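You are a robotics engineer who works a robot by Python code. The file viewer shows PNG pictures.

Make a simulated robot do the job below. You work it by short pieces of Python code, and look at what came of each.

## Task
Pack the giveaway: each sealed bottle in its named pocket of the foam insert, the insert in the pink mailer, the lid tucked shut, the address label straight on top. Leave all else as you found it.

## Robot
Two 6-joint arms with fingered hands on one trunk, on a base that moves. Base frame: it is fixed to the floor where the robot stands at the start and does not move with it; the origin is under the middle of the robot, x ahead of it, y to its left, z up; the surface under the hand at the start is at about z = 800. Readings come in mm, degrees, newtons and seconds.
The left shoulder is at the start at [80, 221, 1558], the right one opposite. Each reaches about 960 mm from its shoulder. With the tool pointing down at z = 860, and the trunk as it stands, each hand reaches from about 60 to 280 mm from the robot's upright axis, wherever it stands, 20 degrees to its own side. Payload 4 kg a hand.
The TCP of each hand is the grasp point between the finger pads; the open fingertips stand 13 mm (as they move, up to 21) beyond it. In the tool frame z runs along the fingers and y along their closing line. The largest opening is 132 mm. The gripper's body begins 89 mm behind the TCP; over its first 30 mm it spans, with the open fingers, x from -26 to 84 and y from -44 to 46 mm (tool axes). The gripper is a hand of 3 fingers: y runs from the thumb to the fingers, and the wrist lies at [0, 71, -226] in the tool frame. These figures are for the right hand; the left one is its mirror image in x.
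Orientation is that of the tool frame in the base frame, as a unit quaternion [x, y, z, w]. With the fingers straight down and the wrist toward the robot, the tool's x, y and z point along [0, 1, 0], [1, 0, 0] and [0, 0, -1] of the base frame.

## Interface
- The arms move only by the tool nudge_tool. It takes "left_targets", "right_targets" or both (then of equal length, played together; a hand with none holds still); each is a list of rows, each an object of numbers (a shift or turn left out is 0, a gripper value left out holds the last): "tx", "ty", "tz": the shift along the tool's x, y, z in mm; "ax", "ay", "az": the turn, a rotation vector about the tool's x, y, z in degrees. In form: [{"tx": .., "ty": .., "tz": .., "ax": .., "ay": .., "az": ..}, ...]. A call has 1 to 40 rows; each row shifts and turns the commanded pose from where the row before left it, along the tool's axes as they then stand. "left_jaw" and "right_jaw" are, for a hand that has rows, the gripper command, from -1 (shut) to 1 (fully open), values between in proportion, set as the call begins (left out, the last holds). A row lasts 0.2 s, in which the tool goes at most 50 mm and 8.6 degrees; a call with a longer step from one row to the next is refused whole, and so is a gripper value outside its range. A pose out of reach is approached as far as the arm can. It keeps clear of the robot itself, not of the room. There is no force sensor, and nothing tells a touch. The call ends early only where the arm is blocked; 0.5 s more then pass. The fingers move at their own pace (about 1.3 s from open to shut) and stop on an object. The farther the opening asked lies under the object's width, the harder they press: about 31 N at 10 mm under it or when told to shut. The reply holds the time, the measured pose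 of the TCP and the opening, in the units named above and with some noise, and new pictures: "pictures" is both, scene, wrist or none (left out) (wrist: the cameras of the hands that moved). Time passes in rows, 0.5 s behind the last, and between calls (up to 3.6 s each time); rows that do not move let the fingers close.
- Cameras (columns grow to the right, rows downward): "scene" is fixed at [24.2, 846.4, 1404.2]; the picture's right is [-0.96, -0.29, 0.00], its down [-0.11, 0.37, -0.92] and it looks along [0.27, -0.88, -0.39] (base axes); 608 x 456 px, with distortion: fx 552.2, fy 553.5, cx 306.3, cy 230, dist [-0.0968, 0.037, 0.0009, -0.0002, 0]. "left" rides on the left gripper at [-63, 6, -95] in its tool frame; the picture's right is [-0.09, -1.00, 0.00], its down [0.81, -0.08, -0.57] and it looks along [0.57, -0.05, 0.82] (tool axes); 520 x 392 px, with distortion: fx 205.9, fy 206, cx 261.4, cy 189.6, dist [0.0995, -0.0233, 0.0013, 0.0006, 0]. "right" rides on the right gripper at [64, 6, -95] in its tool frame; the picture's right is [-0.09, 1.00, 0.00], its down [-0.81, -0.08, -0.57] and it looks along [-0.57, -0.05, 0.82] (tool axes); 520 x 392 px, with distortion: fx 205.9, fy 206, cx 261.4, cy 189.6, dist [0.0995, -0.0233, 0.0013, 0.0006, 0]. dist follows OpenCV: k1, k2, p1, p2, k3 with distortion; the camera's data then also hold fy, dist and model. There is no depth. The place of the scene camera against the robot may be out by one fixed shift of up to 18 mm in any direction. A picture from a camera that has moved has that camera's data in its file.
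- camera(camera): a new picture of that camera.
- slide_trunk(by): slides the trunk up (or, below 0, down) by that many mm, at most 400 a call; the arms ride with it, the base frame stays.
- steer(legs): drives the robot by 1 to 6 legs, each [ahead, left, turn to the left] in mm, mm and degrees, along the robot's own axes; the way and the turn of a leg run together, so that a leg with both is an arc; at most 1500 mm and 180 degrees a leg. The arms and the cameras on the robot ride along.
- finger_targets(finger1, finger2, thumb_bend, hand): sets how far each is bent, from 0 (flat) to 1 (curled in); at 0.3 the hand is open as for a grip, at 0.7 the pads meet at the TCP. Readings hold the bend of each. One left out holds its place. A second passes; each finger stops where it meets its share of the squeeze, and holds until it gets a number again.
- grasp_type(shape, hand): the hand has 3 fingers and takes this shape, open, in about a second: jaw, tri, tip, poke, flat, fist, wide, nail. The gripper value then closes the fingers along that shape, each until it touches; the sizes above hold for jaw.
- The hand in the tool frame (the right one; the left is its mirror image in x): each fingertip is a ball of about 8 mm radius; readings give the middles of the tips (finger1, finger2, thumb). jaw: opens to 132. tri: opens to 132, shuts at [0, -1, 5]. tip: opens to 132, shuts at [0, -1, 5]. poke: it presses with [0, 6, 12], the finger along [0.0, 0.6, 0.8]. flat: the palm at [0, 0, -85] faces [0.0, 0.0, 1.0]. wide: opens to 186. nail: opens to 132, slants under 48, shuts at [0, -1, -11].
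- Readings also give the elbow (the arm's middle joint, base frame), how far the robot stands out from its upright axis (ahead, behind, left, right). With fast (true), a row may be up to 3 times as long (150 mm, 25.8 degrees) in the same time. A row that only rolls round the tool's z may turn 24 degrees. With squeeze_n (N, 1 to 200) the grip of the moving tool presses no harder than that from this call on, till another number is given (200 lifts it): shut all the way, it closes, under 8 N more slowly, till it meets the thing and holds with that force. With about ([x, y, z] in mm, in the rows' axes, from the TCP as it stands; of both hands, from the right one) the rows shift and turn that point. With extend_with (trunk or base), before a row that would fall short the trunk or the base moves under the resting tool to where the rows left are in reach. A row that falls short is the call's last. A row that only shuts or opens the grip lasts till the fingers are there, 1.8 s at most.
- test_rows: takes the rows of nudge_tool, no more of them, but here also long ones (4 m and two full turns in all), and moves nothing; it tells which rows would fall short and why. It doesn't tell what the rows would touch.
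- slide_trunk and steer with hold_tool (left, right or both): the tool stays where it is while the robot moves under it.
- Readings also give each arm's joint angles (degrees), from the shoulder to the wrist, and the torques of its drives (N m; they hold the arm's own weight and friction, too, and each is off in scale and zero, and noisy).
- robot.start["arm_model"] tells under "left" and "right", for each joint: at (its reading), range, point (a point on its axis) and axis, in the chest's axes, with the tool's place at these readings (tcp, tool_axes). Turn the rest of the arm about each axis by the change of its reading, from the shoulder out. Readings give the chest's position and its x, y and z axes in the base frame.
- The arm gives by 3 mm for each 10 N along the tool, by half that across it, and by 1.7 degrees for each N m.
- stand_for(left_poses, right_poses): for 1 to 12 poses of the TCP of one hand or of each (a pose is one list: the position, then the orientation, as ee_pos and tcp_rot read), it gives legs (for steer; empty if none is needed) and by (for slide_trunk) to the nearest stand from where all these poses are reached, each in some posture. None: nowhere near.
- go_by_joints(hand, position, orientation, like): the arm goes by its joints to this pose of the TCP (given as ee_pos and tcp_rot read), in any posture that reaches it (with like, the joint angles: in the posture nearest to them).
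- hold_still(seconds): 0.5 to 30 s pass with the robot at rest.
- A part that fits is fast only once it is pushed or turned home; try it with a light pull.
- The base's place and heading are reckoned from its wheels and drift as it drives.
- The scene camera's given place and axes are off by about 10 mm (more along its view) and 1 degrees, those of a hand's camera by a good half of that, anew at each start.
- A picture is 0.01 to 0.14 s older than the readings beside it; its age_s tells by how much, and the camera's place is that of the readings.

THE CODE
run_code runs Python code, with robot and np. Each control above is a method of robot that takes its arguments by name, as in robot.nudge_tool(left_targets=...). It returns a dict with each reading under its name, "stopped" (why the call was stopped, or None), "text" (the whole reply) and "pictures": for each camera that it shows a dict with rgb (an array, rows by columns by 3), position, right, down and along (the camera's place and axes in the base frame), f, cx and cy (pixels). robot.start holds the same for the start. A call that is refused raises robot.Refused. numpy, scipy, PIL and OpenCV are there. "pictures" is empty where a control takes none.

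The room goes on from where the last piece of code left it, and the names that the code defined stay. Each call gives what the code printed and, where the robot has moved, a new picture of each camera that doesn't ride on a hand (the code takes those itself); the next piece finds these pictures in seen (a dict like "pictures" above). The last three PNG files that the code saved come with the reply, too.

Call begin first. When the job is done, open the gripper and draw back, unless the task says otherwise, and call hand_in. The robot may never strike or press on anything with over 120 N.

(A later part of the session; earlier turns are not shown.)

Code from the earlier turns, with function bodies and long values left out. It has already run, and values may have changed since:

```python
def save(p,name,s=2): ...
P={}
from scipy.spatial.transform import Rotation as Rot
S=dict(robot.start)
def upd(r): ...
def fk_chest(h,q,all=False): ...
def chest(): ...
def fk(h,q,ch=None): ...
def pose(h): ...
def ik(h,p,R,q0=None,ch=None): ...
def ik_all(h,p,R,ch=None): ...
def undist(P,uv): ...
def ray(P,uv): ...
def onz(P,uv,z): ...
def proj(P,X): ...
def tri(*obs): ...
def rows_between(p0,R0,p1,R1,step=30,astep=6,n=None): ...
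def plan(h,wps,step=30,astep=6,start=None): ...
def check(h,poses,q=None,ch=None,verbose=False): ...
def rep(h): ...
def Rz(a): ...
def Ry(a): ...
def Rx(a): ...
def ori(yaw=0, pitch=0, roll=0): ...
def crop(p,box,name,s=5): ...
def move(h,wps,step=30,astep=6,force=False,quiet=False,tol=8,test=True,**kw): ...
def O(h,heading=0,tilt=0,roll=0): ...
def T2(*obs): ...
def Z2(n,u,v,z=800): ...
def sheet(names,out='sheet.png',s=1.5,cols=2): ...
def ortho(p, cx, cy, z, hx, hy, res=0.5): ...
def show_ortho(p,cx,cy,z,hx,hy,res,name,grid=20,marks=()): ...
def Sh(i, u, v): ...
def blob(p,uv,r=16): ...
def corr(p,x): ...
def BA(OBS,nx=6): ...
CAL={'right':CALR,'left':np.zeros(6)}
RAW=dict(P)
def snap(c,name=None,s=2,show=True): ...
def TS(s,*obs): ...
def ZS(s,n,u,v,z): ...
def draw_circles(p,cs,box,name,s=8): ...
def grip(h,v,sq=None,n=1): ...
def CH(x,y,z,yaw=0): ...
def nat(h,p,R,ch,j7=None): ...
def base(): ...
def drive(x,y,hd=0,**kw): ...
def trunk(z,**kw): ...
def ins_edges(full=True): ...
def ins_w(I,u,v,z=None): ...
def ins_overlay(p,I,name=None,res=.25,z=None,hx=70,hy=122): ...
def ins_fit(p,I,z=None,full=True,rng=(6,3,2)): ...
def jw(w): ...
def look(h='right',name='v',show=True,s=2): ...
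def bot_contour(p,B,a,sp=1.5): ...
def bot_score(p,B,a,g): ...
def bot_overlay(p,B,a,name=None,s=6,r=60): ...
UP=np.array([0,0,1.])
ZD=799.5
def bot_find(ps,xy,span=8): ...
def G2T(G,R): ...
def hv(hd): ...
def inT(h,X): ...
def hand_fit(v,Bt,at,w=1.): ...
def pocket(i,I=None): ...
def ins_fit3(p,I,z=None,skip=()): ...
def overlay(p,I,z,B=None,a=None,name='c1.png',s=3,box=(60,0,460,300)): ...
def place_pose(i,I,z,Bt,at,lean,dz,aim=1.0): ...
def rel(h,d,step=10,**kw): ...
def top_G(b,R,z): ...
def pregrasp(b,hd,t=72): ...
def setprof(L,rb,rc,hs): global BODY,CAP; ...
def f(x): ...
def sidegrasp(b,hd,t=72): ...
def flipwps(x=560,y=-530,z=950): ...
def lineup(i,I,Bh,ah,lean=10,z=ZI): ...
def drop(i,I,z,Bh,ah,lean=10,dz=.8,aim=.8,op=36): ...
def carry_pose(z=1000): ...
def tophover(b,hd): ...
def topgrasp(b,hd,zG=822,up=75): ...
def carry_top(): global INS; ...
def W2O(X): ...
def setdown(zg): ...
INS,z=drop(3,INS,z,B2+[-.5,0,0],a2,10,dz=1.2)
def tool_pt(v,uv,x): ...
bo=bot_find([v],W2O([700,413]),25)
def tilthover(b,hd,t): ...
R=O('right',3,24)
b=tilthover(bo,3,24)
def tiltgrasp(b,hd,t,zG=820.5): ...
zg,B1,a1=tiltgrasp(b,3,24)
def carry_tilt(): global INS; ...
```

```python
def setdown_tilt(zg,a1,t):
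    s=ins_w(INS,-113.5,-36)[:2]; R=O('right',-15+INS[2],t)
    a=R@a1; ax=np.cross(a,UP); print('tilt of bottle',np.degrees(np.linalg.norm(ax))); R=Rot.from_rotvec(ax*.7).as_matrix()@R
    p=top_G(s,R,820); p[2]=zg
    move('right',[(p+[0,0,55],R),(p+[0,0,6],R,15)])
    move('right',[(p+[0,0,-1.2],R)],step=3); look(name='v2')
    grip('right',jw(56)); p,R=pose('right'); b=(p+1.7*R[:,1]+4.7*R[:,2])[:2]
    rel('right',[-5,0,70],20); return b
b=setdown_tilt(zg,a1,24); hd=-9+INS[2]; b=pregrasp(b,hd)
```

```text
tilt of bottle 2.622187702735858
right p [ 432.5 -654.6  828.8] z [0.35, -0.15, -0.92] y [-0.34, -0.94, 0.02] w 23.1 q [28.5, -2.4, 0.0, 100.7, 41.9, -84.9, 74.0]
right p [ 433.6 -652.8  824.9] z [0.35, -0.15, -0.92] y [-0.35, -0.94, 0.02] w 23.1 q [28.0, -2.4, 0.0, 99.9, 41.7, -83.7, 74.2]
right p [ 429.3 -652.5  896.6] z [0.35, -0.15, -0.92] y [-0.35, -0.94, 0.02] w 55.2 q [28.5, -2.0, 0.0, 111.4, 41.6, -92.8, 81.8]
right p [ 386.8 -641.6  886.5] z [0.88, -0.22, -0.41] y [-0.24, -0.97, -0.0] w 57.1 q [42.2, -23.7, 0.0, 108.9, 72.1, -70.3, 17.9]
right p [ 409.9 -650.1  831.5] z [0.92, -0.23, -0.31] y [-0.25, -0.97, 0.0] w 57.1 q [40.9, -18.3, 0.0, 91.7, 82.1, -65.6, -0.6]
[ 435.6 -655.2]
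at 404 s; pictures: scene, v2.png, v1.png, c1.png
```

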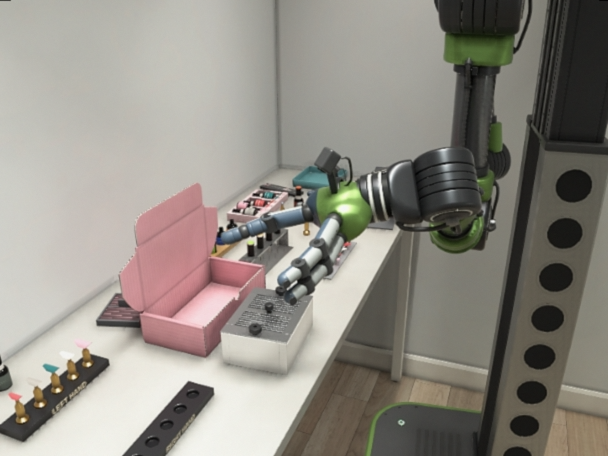

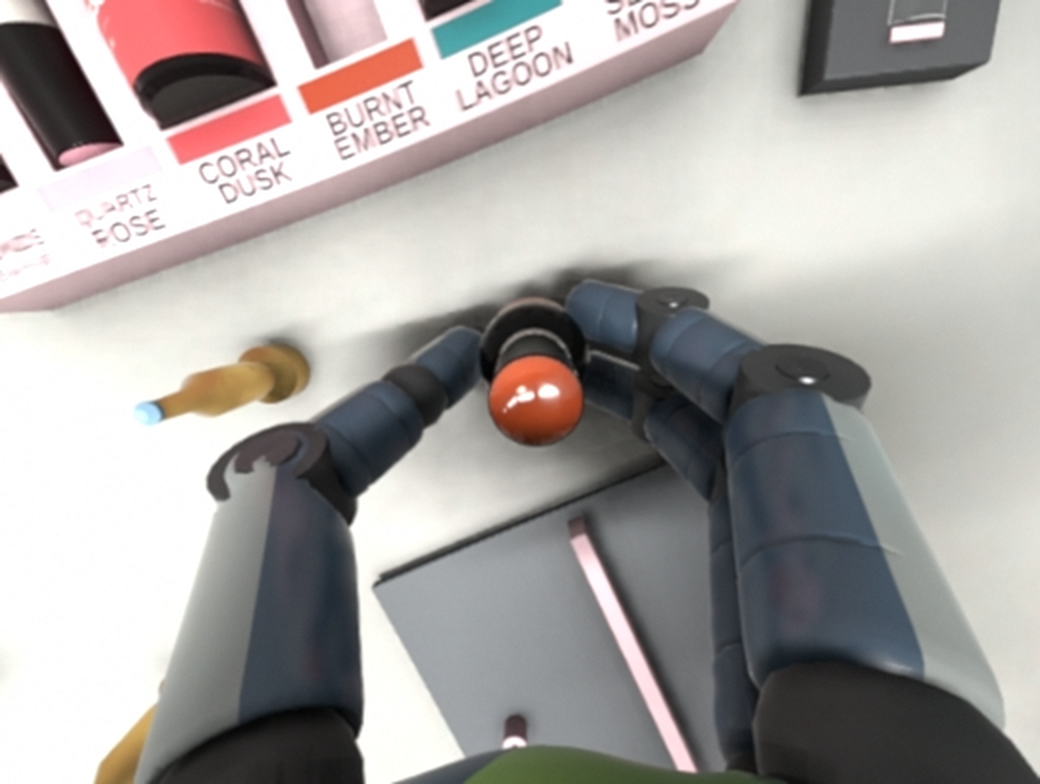

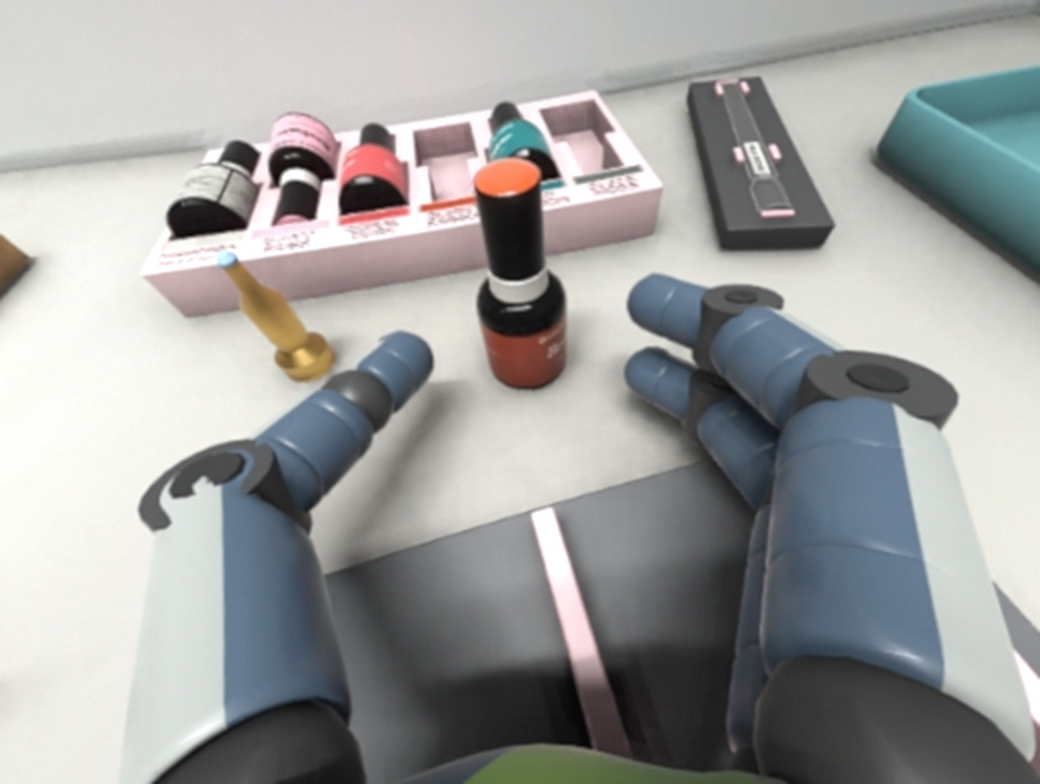

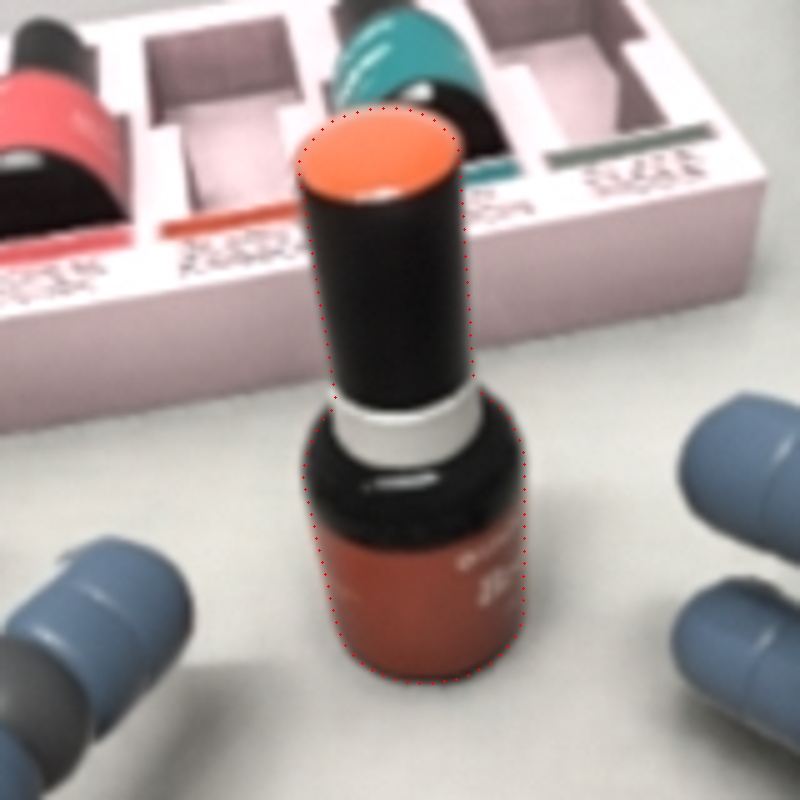

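```python
Bh,ah=sidegrasp(b,hd)
FW=flipwps(505,-590,950); move('right',FW,astep=8)
INS,z,B2,a2=lineup(4,INS,Bh,ah,11)
```

```text
right p [ 431.9 -653.5  821.5] z [0.92, -0.23, -0.31] y [-0.25, -0.97, 0.0] w 57.1 q [38.2, -15.0, 0.0, 87.4, 83.1, -63.0, -1.2]
41.5 25.9 [[12.5, 19.7, 5.7], [-11.4, 19.3, 4.3], [-0.3, -22.2, 4.3]]
in hand [-19.1  -1.   11.4]
right p [ 430.8 -655.2  912.1] z [0.92, -0.23, -0.31] y [-0.24, -0.97, -0.0] w 26.1 q [38.5, -18.9, 0.0, 105.8, 76.6, -65.8, 14.4]
in-hand change [-2.2 -0.6 -2.3  1.5  0.7] score 8.7
[[12.5, 19.7, 5.7], [-11.4, 19.3, 4.3], [0.4, -21.7, 3.6]]
right p [ 555.3 -597.7  894.9] z [0.27, 0.0, -0.96] y [-0.0, 1.0, 0.0] w 26.3 q [1.9, 16.8, 0.0, 89.0, -39.3, -88.6, -91.3]
right p [ 567.1 -649.8  870.6] z [0.19, -0.01, -0.98] y [0.07, 1.0, 0.0] w 26.3 q [6.8, 22.6, 0.0, 77.0, -39.3, -86.8, -91.3]
insert [553.06, -631.09, -5.14, 822.58] 6.17
right p [ 569.7 -645.3  850.5] z [0.19, -0.01, -0.98] y [0.07, 1.0, 0.0] w 26.3 q [6.6, 23.2, 0.0, 72.6, -39.7, -84.3, -88.3]
insert [551.77, -630.35, -4.85, 822.23] 5.66
in-hand change [ 3.5 -0.3  2.9 -0.4  0.1] score 6.8
[-17.6  -2.1  12.4] [0.944, 0.019, -0.33] to go [  2.2  -2.6 -12.3]
at 421 s; pictures: scene, c1.png
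```

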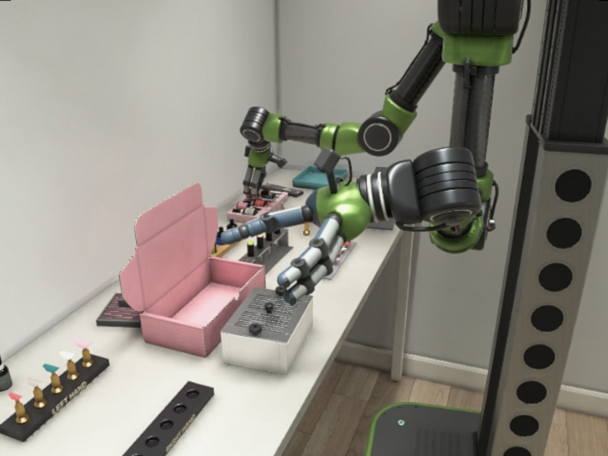

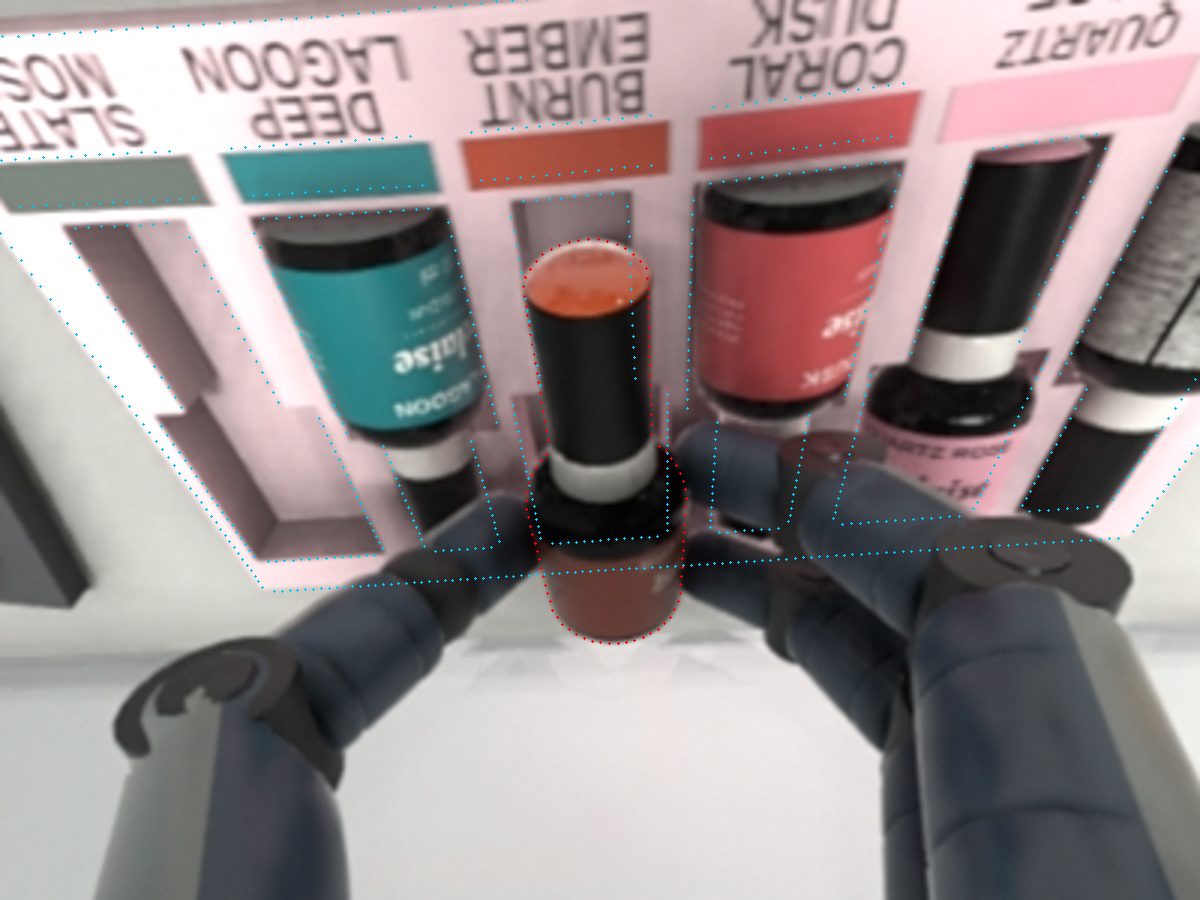

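```python
r=robot.camera(camera='right'); print([k for k in r])
L=[]
for n,p in RAW.items():
    if p.get('cam')=='right' and 'tcp' in p:
        t,R=p['tcp']; C=np.array([p['right'],p['down'],p['along']]).T
        L.append(np.r_[R.T@(p['position']-t),np.degrees(Rot.from_matrix(R.T@C).as_rotvec())]); print(n,L[-1].round(2).tolist())
```

```text
['stopped', 'text', 'taken', 'pictures']
rc0 [63.34, 7.35, -96.13, -26.51, -29.11, 92.06]
rc1 [60.49, 5.88, -93.46, -26.55, -29.14, 92.03]
rc2 [63.9, 6.39, -94.07, -26.54, -29.22, 91.93]
rc3 [63.66, 7.79, -94.43, -26.49, -29.13, 92.04]
rc4 [62.61, 7.6, -93.19, -26.59, -29.09, 91.92]
rb1 [61.31, 7.11, -95.06, -26.63, -29.17, 92.03]
rl1 [63.89, 7.75, -94.41, -26.44, -29.04, 91.92]
rm1 [63.41, 5.23, -94.55, -26.41, -29.2, 92.07]
rm2 [62.38, 5.66, -96.37, -26.48, -29.33, 91.95]
rm3 [61.38, 6.63, -95.62, -26.45, -28.96, 92.02]
r6 [61.06, 6.49, -95.06, -26.47, -29.16, 92.01]
v [63.07, 7.21, -93.63, -26.47, -29.17, 92.04]
v1 [64.31, 5.85, -95.42, -26.53, -29.2, 92.1]
v2 [65.03, 5.05, -92.94, -26.63, -29.21, 91.99]
at 421 s; pictures: none, as the robot has not moved
```

```python
MOUNT={}
for h in('right','left'):
    L=[]
    for k in range(3):
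        r=upd(robot.nudge_tool(**{h+'_targets':[{}]},pictures='wrist')); p=r['pictures'][h]; t,R=pose(h); C=np.array([p['right'],p['down'],p['along']]).T
        L.append(np.r_[R.T@(p['position']-t),Rot.from_matrix(R.T@C).as_rotvec()]); print(h,L[-1].round(3).tolist())
    m=np.mean(L,0); MOUNT[h]=(m[:3],Rot.from_rotvec(m[3:]).as_matrix())
def snap(c,name=None,s=2,show=True):
    r=robot.camera(camera=c); p=r['pictures'][c]; p['cam']=c
    if c!='scene':
        t,R=pose(c); p['tcp']=(t,R); p['position']=t+R@MOUNT[c][0]; p['right'],p['down'],p['along']=(R@MOUNT[c][1]).T
    q=corr(p,CAL[c]) if c in CAL else p
    if name:
        RAW[name]=p; P[name]=q
        if show: save(p,name+'.png',s)
    return q
for k in range(2):
    v=look(name='v2',show=False); I,z=ins_fit3(v,INS,z); B3,a3=hand_fit(v,np.array([-19,-1.5,11]),a2,3); p,R=v['tcp']
    print(B3,a3.round(3).tolist(),'to go',place_pose(4,I,z,B3,a3,11,2.5,.8)[0]-p)
overlay(v,I,z,p+R@B3,R@a3)
```

```text
right [64.839, 5.167, -92.901, -0.465, -0.51, 1.605]
right [64.839, 5.167, -92.901, -0.465, -0.51, 1.605]
right [64.839, 5.167, -92.901, -0.465, -0.51, 1.606]
left [-65.094, 6.42, -94.438, -0.461, 0.507, -1.607]
left [-65.094, 6.42, -94.438, -0.461, 0.507, -1.607]
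left [-65.094, 6.42, -94.438, -0.461, 0.507, -1.607]
insert [551.84, -630.33, -4.86, 822.28] 5.62
in-hand change [ 0.7 -0.5  2.4 -1.1 -0. ] score 7.0
[-18.4  -1.9  13. ] [0.95, 0.018, -0.311] to go [  1.5  -2.6 -10.6]
insert [551.85, -630.34, -4.85, 822.28] 5.61
in-hand change [ 0.8 -0.5  2.2 -0.9 -0.1] score 7.0
[-18.3  -2.   12.9] [0.949, 0.017, -0.315] to go [  1.7  -2.5 -10.6]
at 424 s; pictures: scene, c1.png
```

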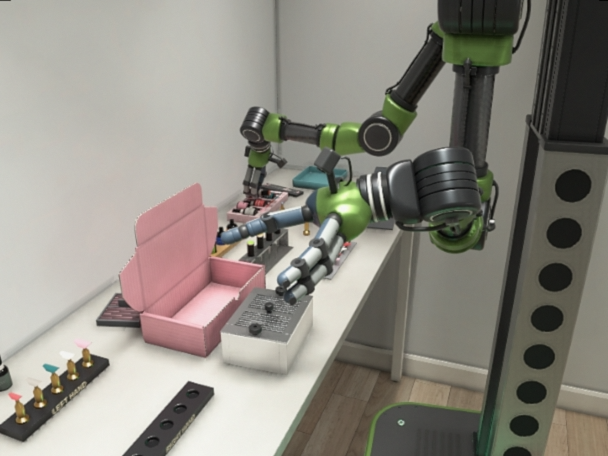

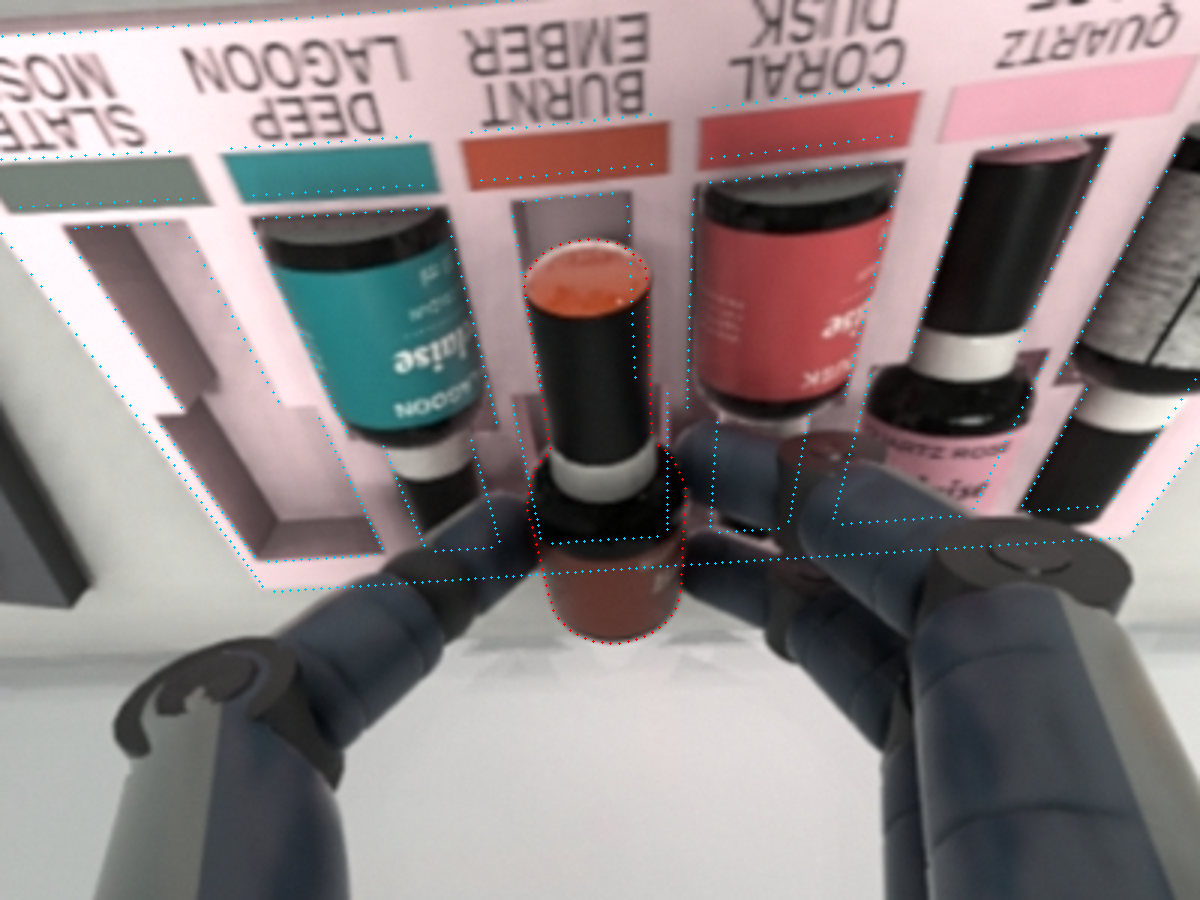

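```python
MOFF={'right':np.array([63.3,6.3,-94.8]),'left':np.array([-63.3,6.3,-94.8])}
def snap(c,name=None,s=2,show=True):
    r=robot.camera(camera=c); p=r['pictures'][c]; p['cam']=c
    if c!='scene':
        t,R=pose(c); t2=p['position']-R@MOFF[c]
        if np.linalg.norm(t2-t)<8: S[c+'_ee_pos']=t2.tolist(); t=t2
        p['tcp']=(t,R)
    q=corr(p,CAL[c]) if c in CAL else p
    if name:
        RAW[name]=p; P[name]=q
        if show: save(p,name+'.png',s)
    return q
v=look(name='v2',show=False); I,z=ins_fit3(v,INS,z); B3,a3=hand_fit(v,np.array([-19.5,-1,11]),a2,3); p,R=v['tcp']
print(B3,a3.round(3).tolist(),'to go',place_pose(4,I,z,B3,a3,11,2.5,.8)[0]-p)
INS,z=drop(4,I,z,B3,a3,11,dz=2.8,op=35)
```

```text
insert [551.74, -630.34, -4.85, 822.17] 5.63
in-hand change [-0.4  0.2  0.6 -1.2 -0.1] score 7.2
[-20.   -0.7  11.2] [0.95, 0.018, -0.311] to go [ 1.5 -2.6 -8.5]
right p [ 573.1 -648.3  840.9] z [0.19, -0.01, -0.98] y [0.07, 1.0, 0.0] w 26.3 q [6.9, 23.7, 0.0, 70.6, -39.7, -82.7, -88.0]
insert [552.36, -631.86, -5.32, 821.09] 5.53
last [-0.4 -0.5 -0.8]
35.5
right p [ 565.8 -649.5  874.8] z [0.19, -0.01, -0.98] y [0.07, 1.0, 0.0] w 35.4 q [7.0, 22.5, 0.0, 78.0, -39.3, -87.4, -92.1]
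at 430 s; pictures: scene, v1.png, v2.png
```

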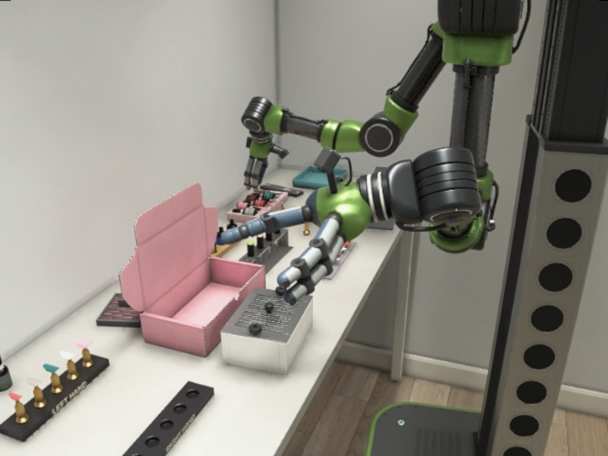

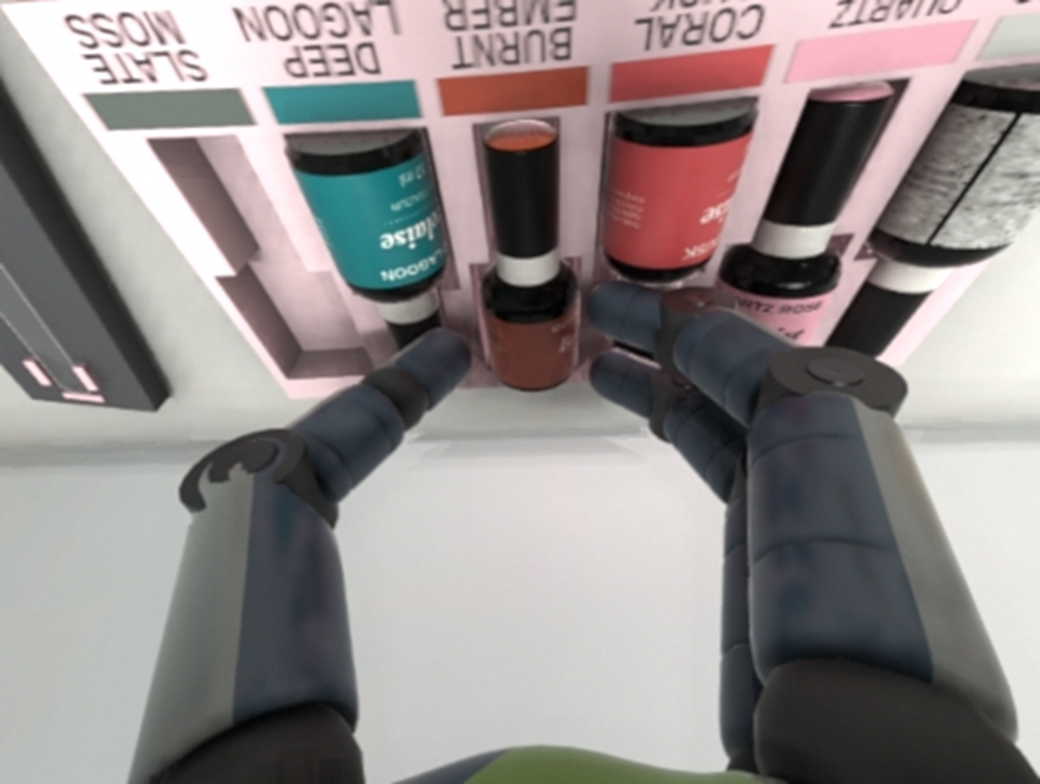

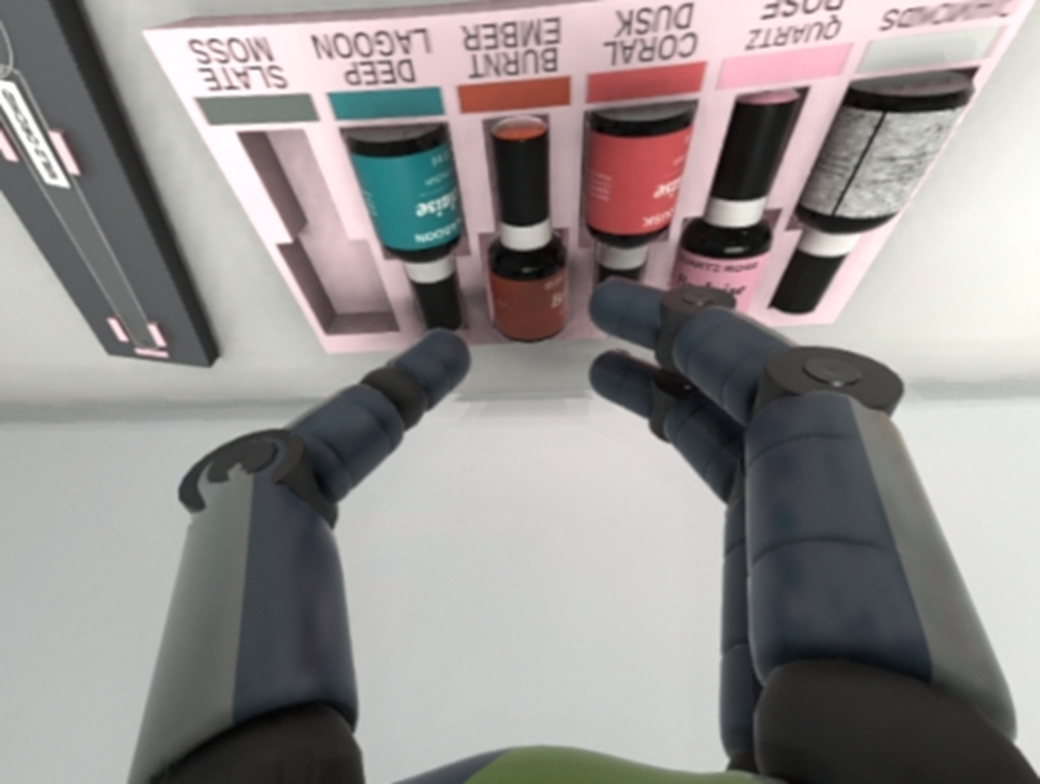

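```python
move('right',FW[::-1],astep=8,right_jaw=jw(100)); move('right',[carry_pose()])
print('lid',W2O([550,-15]),'green',W2O([726,298]))
drive(-190,-290); drive(-180,470); drive(-20,480); rep('right')
g0=W2O([726,298]); move('right',[([g0[0]-120,g0[1]+15,990],O('right',0,50))])
v=look(name='v2'); bg=bot_find([v],g0,25); print(bg); bot_overlay(v,np.r_[bg,ZD],UP,'c1.png');
```

```text
right p [ 505.7 -590.4  950.7] z [0.84, -0.0, -0.54] y [-0.0, -1.0, 0.0] w 101.1 q [25.7, -5.7, 0.0, 109.5, 61.3, -78.7, 43.0]
right p [ 473.2 -554.  1000. ] z [0.82, -0.0, -0.57] y [-0.0, -1.0, 0.0] w 101.1 q [21.6, -10.1, 0.0, 123.2, 57.0, -81.4, 54.8]
lid [538.9 -53.1] green [738.5 245.4]
base [-190.2 -289.5    0. ] None [-188.1, -290.0, 1404.4]
base [-180.8  481.5   -0.1] None [-178.4, 481.5, 1404.2]
base [-17.4 481.3  -0.2] None [-18.2, 480.5, 1404.3]
right p [ 524.8  218.8 1000.9] z [0.82, -0.0, -0.57] y [-0.0, -1.0, 0.0] w 101.1 q [21.7, -10.2, 0.0, 123.3, 57.1, -81.5, 54.8]
right p [619.  258.  988.9] z [0.76, -0.0, -0.65] y [-0.0, -1.0, 0.0] w 101.1 q [10.2, 3.7, 0.0, 109.8, 49.1, -76.8, 65.6]
[732.7 242.3]
at 448 s; pictures: scene, v2.png, c1.png
```

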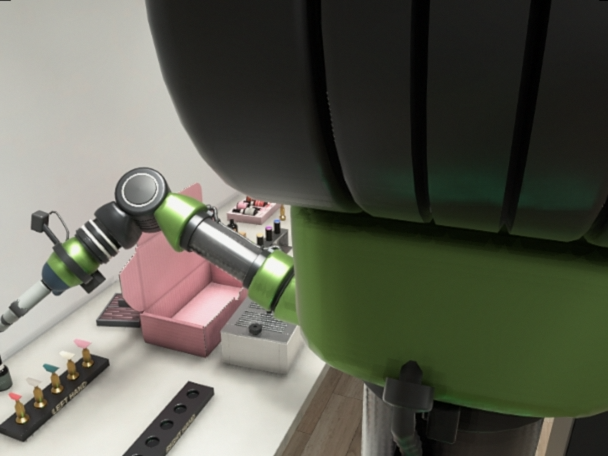

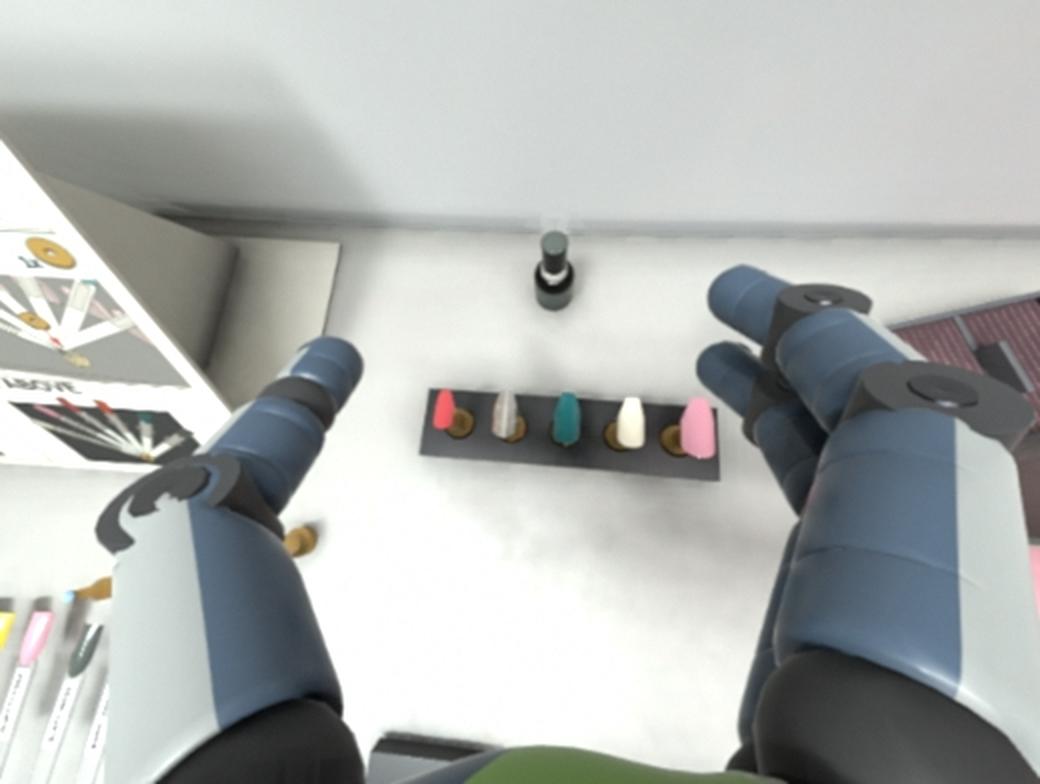

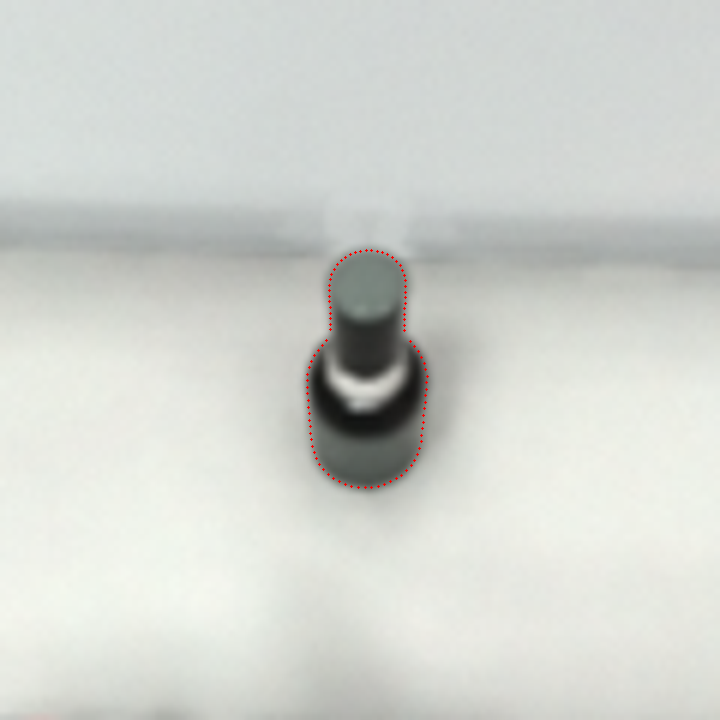

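```python
print('wall',Z2('v2',560,236))
R=O('right',-11,30); print(ik('right',top_G(bg,R,822),R))
b=tilthover(bg,-11,30)
```

```text
wall [782.4 232.9 800. ]
(array([  6.5,  29.4,   0. ,  53.9,  45.2, -59.7,  67.9]), np.float64(1.305047977259738e-13))
right p [716.4 248.5 902.9] z [0.5, -0.09, -0.86] y [-0.18, -0.98, 0.0] w 51.8 q [6.4, 24.3, 0.0, 75.6, 40.3, -71.9, 79.7]
[731.2 243.5]
right p [727.  245.  857.1] z [0.49, -0.1, -0.87] y [-0.2, -0.98, 0.0] w 51.8 q [6.2, 26.4, 0.0, 64.4, 42.2, -64.6, 74.3]
[731.2 243.5]
at 452 s; pictures: scene, v2.png, c1.png
```

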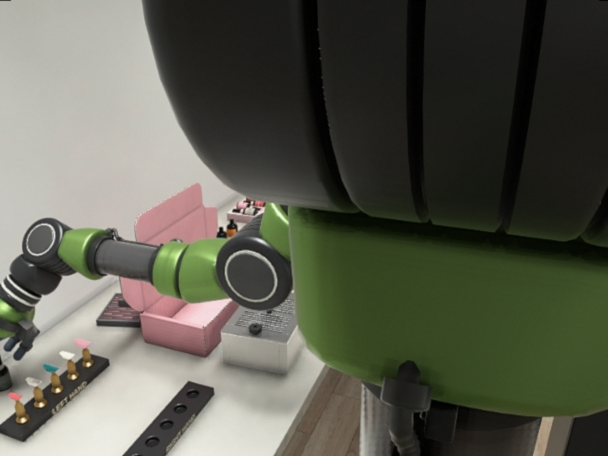

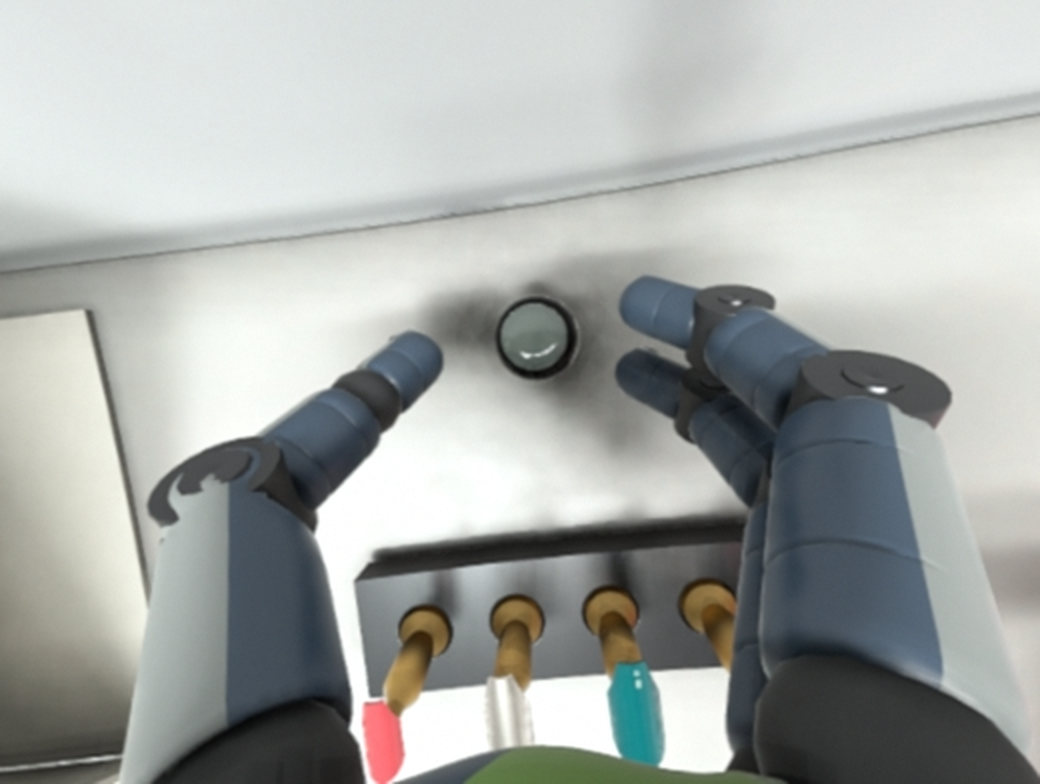

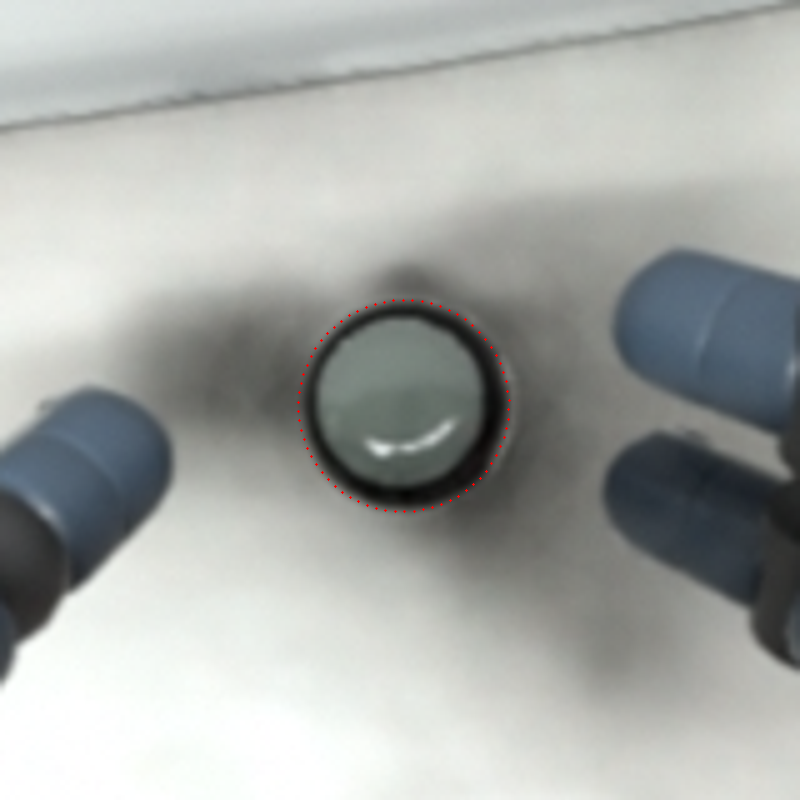

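```python
zg,B1,a1=tiltgrasp(b,-11,30)
rel('right',[-30,20,45]); bb=base(); move('right',[([bb[0]+540,bb[1]-230,985],O('right',0,32))])
drive(-200,bb[1]); drive(-200,-300); drive(-100,-320); rep('right')
move('right',[(np.r_[ins_w(INS,-95,-10)[:2],925],O('right',-15,28))]); v=look(name='v2'); INS=ins_fit(v,INS,rng=(32,3)); INS=ins_fit(v,INS,rng=(5,2)); INS,z=ins_fit3(v,INS); ins_overlay(v,INS,'o.png');
```

```text
right p [730.8 243.7 824.5] z [0.49, -0.1, -0.87] y [-0.19, -0.98, 0.0] w 51.8 q [6.5, 28.5, 0.0, 55.9, 44.7, -60.5, 68.7]
38.1 21.6 [[11.8, 19.7, 5.0], [-11.6, 19.5, 6.2], [-0.7, -19.7, 4.0]]
right p [731.3 247.2 850. ] z [0.49, -0.1, -0.87] y [-0.19, -0.98, 0.0] w 21.5 q [6.4, 27.6, 0.0, 61.6, 42.9, -63.9, 72.5]
right p [723.6 232.9 918.6] z [0.49, -0.1, -0.87] y [-0.19, -0.98, 0.0] w 21.5 q [7.7, 26.4, 0.0, 75.2, 40.3, -74.0, 80.2]
in-hand change [ 0.   1.5 -0.   3.3  3.4] score 9.5
right p [691.9 253.2 964.3] z [0.49, -0.1, -0.87] y [-0.19, -0.98, 0.0] w 21.8 q [6.0, 22.3, 0.0, 89.1, 38.0, -80.6, 87.9]
right p [522.2 249.9 988.3] z [0.53, 0.01, -0.85] y [0.0, -1.0, -0.01] w 21.8 q [13.3, 0.5, 0.0, 121.5, 47.1, -98.0, 81.9]
base [-203.8  479.2   -0.1] None [-201.7, 480.5, 1405.1]
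base [-199.1 -288.6   -0.7] None [-198.0, -291.6, 1404.6]
base [-103.1 -321.1   -0.1] None [-100.4, -320.8, 1405.0]
right p [ 439.8 -550.4  987.4] z [0.53, 0.01, -0.85] y [0.0, -1.0, -0.01] w 21.7 q [13.3, 0.4, 0.0, 121.6, 47.1, -97.8, 81.8]
right p [ 456.6 -633.4  924.9] z [0.45, -0.12, -0.88] y [-0.26, -0.97, -0.0] w 21.7 q [20.4, 1.8, 0.0, 110.3, 42.4, -88.6, 82.4]
insert [536.87, -648.32, -6.4, 822.17] 8.82
at 474 s; pictures: scene, c1.png, v2.png, o.png
```

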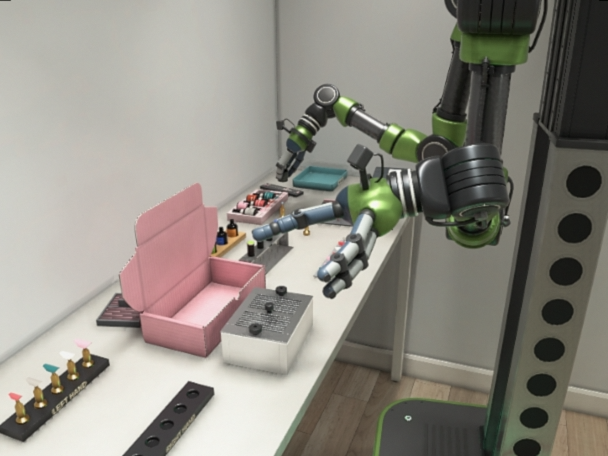

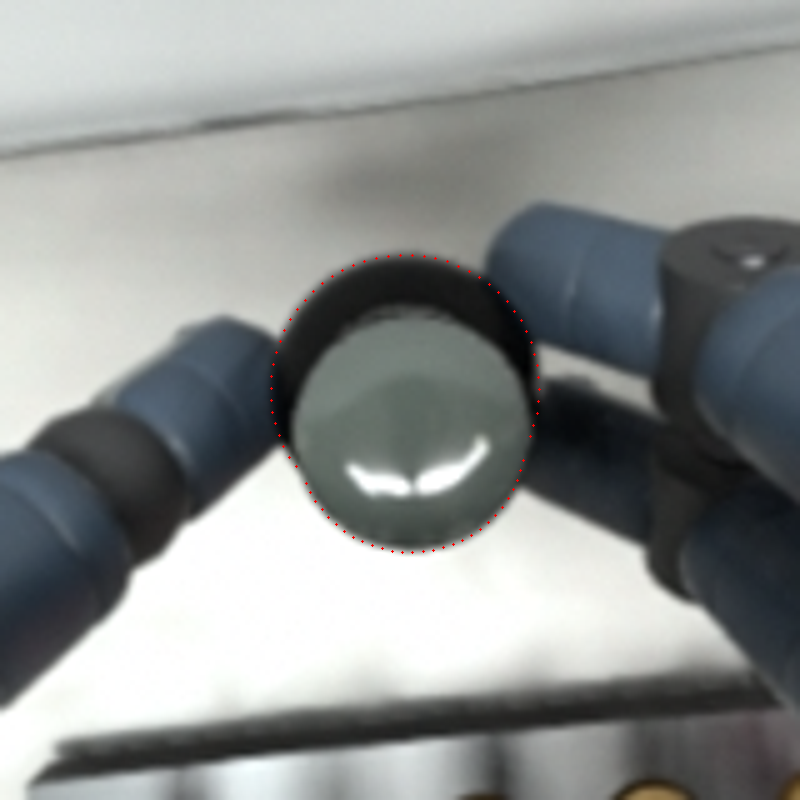

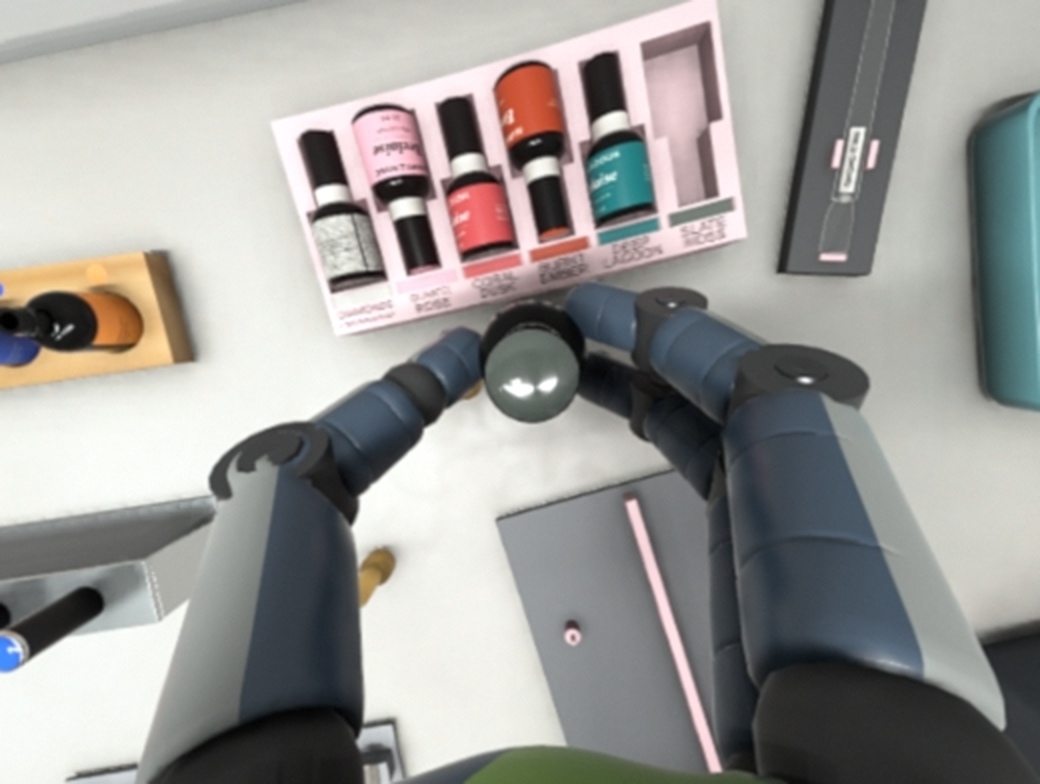

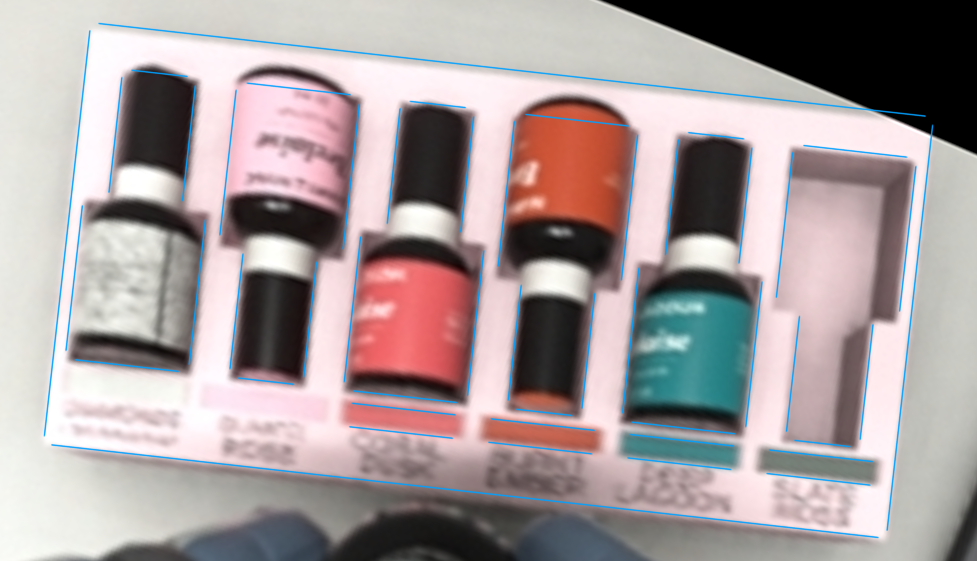

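```python
b=setdown_tilt(zg,a1,30); hd=-9+INS[2]; b=pregrasp(b,hd)
crop(P['v1'],(70,30,340,150),'c2.png',5)
```

```text
tilt of bottle 3.867024843729128
right p [ 418.8 -669.   831.7] z [0.42, -0.19, -0.89] y [-0.37, -0.93, 0.02] w 21.7 q [25.2, -4.5, 0.0, 101.9, 41.6, -77.3, 73.6]
right p [ 419.3 -669.3  825.3] z [0.42, -0.19, -0.89] y [-0.36, -0.93, 0.02] w 21.7 q [25.1, -4.5, 0.0, 100.7, 41.8, -76.3, 72.8]
right p [ 412.5 -669.8  892.7] z [0.42, -0.19, -0.89] y [-0.36, -0.93, 0.03] w 55.1 q [25.6, -4.2, 0.0, 111.8, 40.7, -85.3, 80.1]
right p [ 373.5 -656.6  887.4] z [0.88, -0.24, -0.42] y [-0.27, -0.96, -0.0] w 57.6 q [36.0, -23.9, 0.0, 109.3, 71.6, -63.4, 20.8]
right p [ 395.3 -662.6  833.9] z [0.92, -0.25, -0.31] y [-0.27, -0.96, 0.0] w 57.6 q [34.5, -18.6, 0.0, 92.0, 84.1, -58.3, 0.3]
[ 420.5 -670.5]
at 485 s; pictures: scene, v1.png, c1.png, c2.png
```

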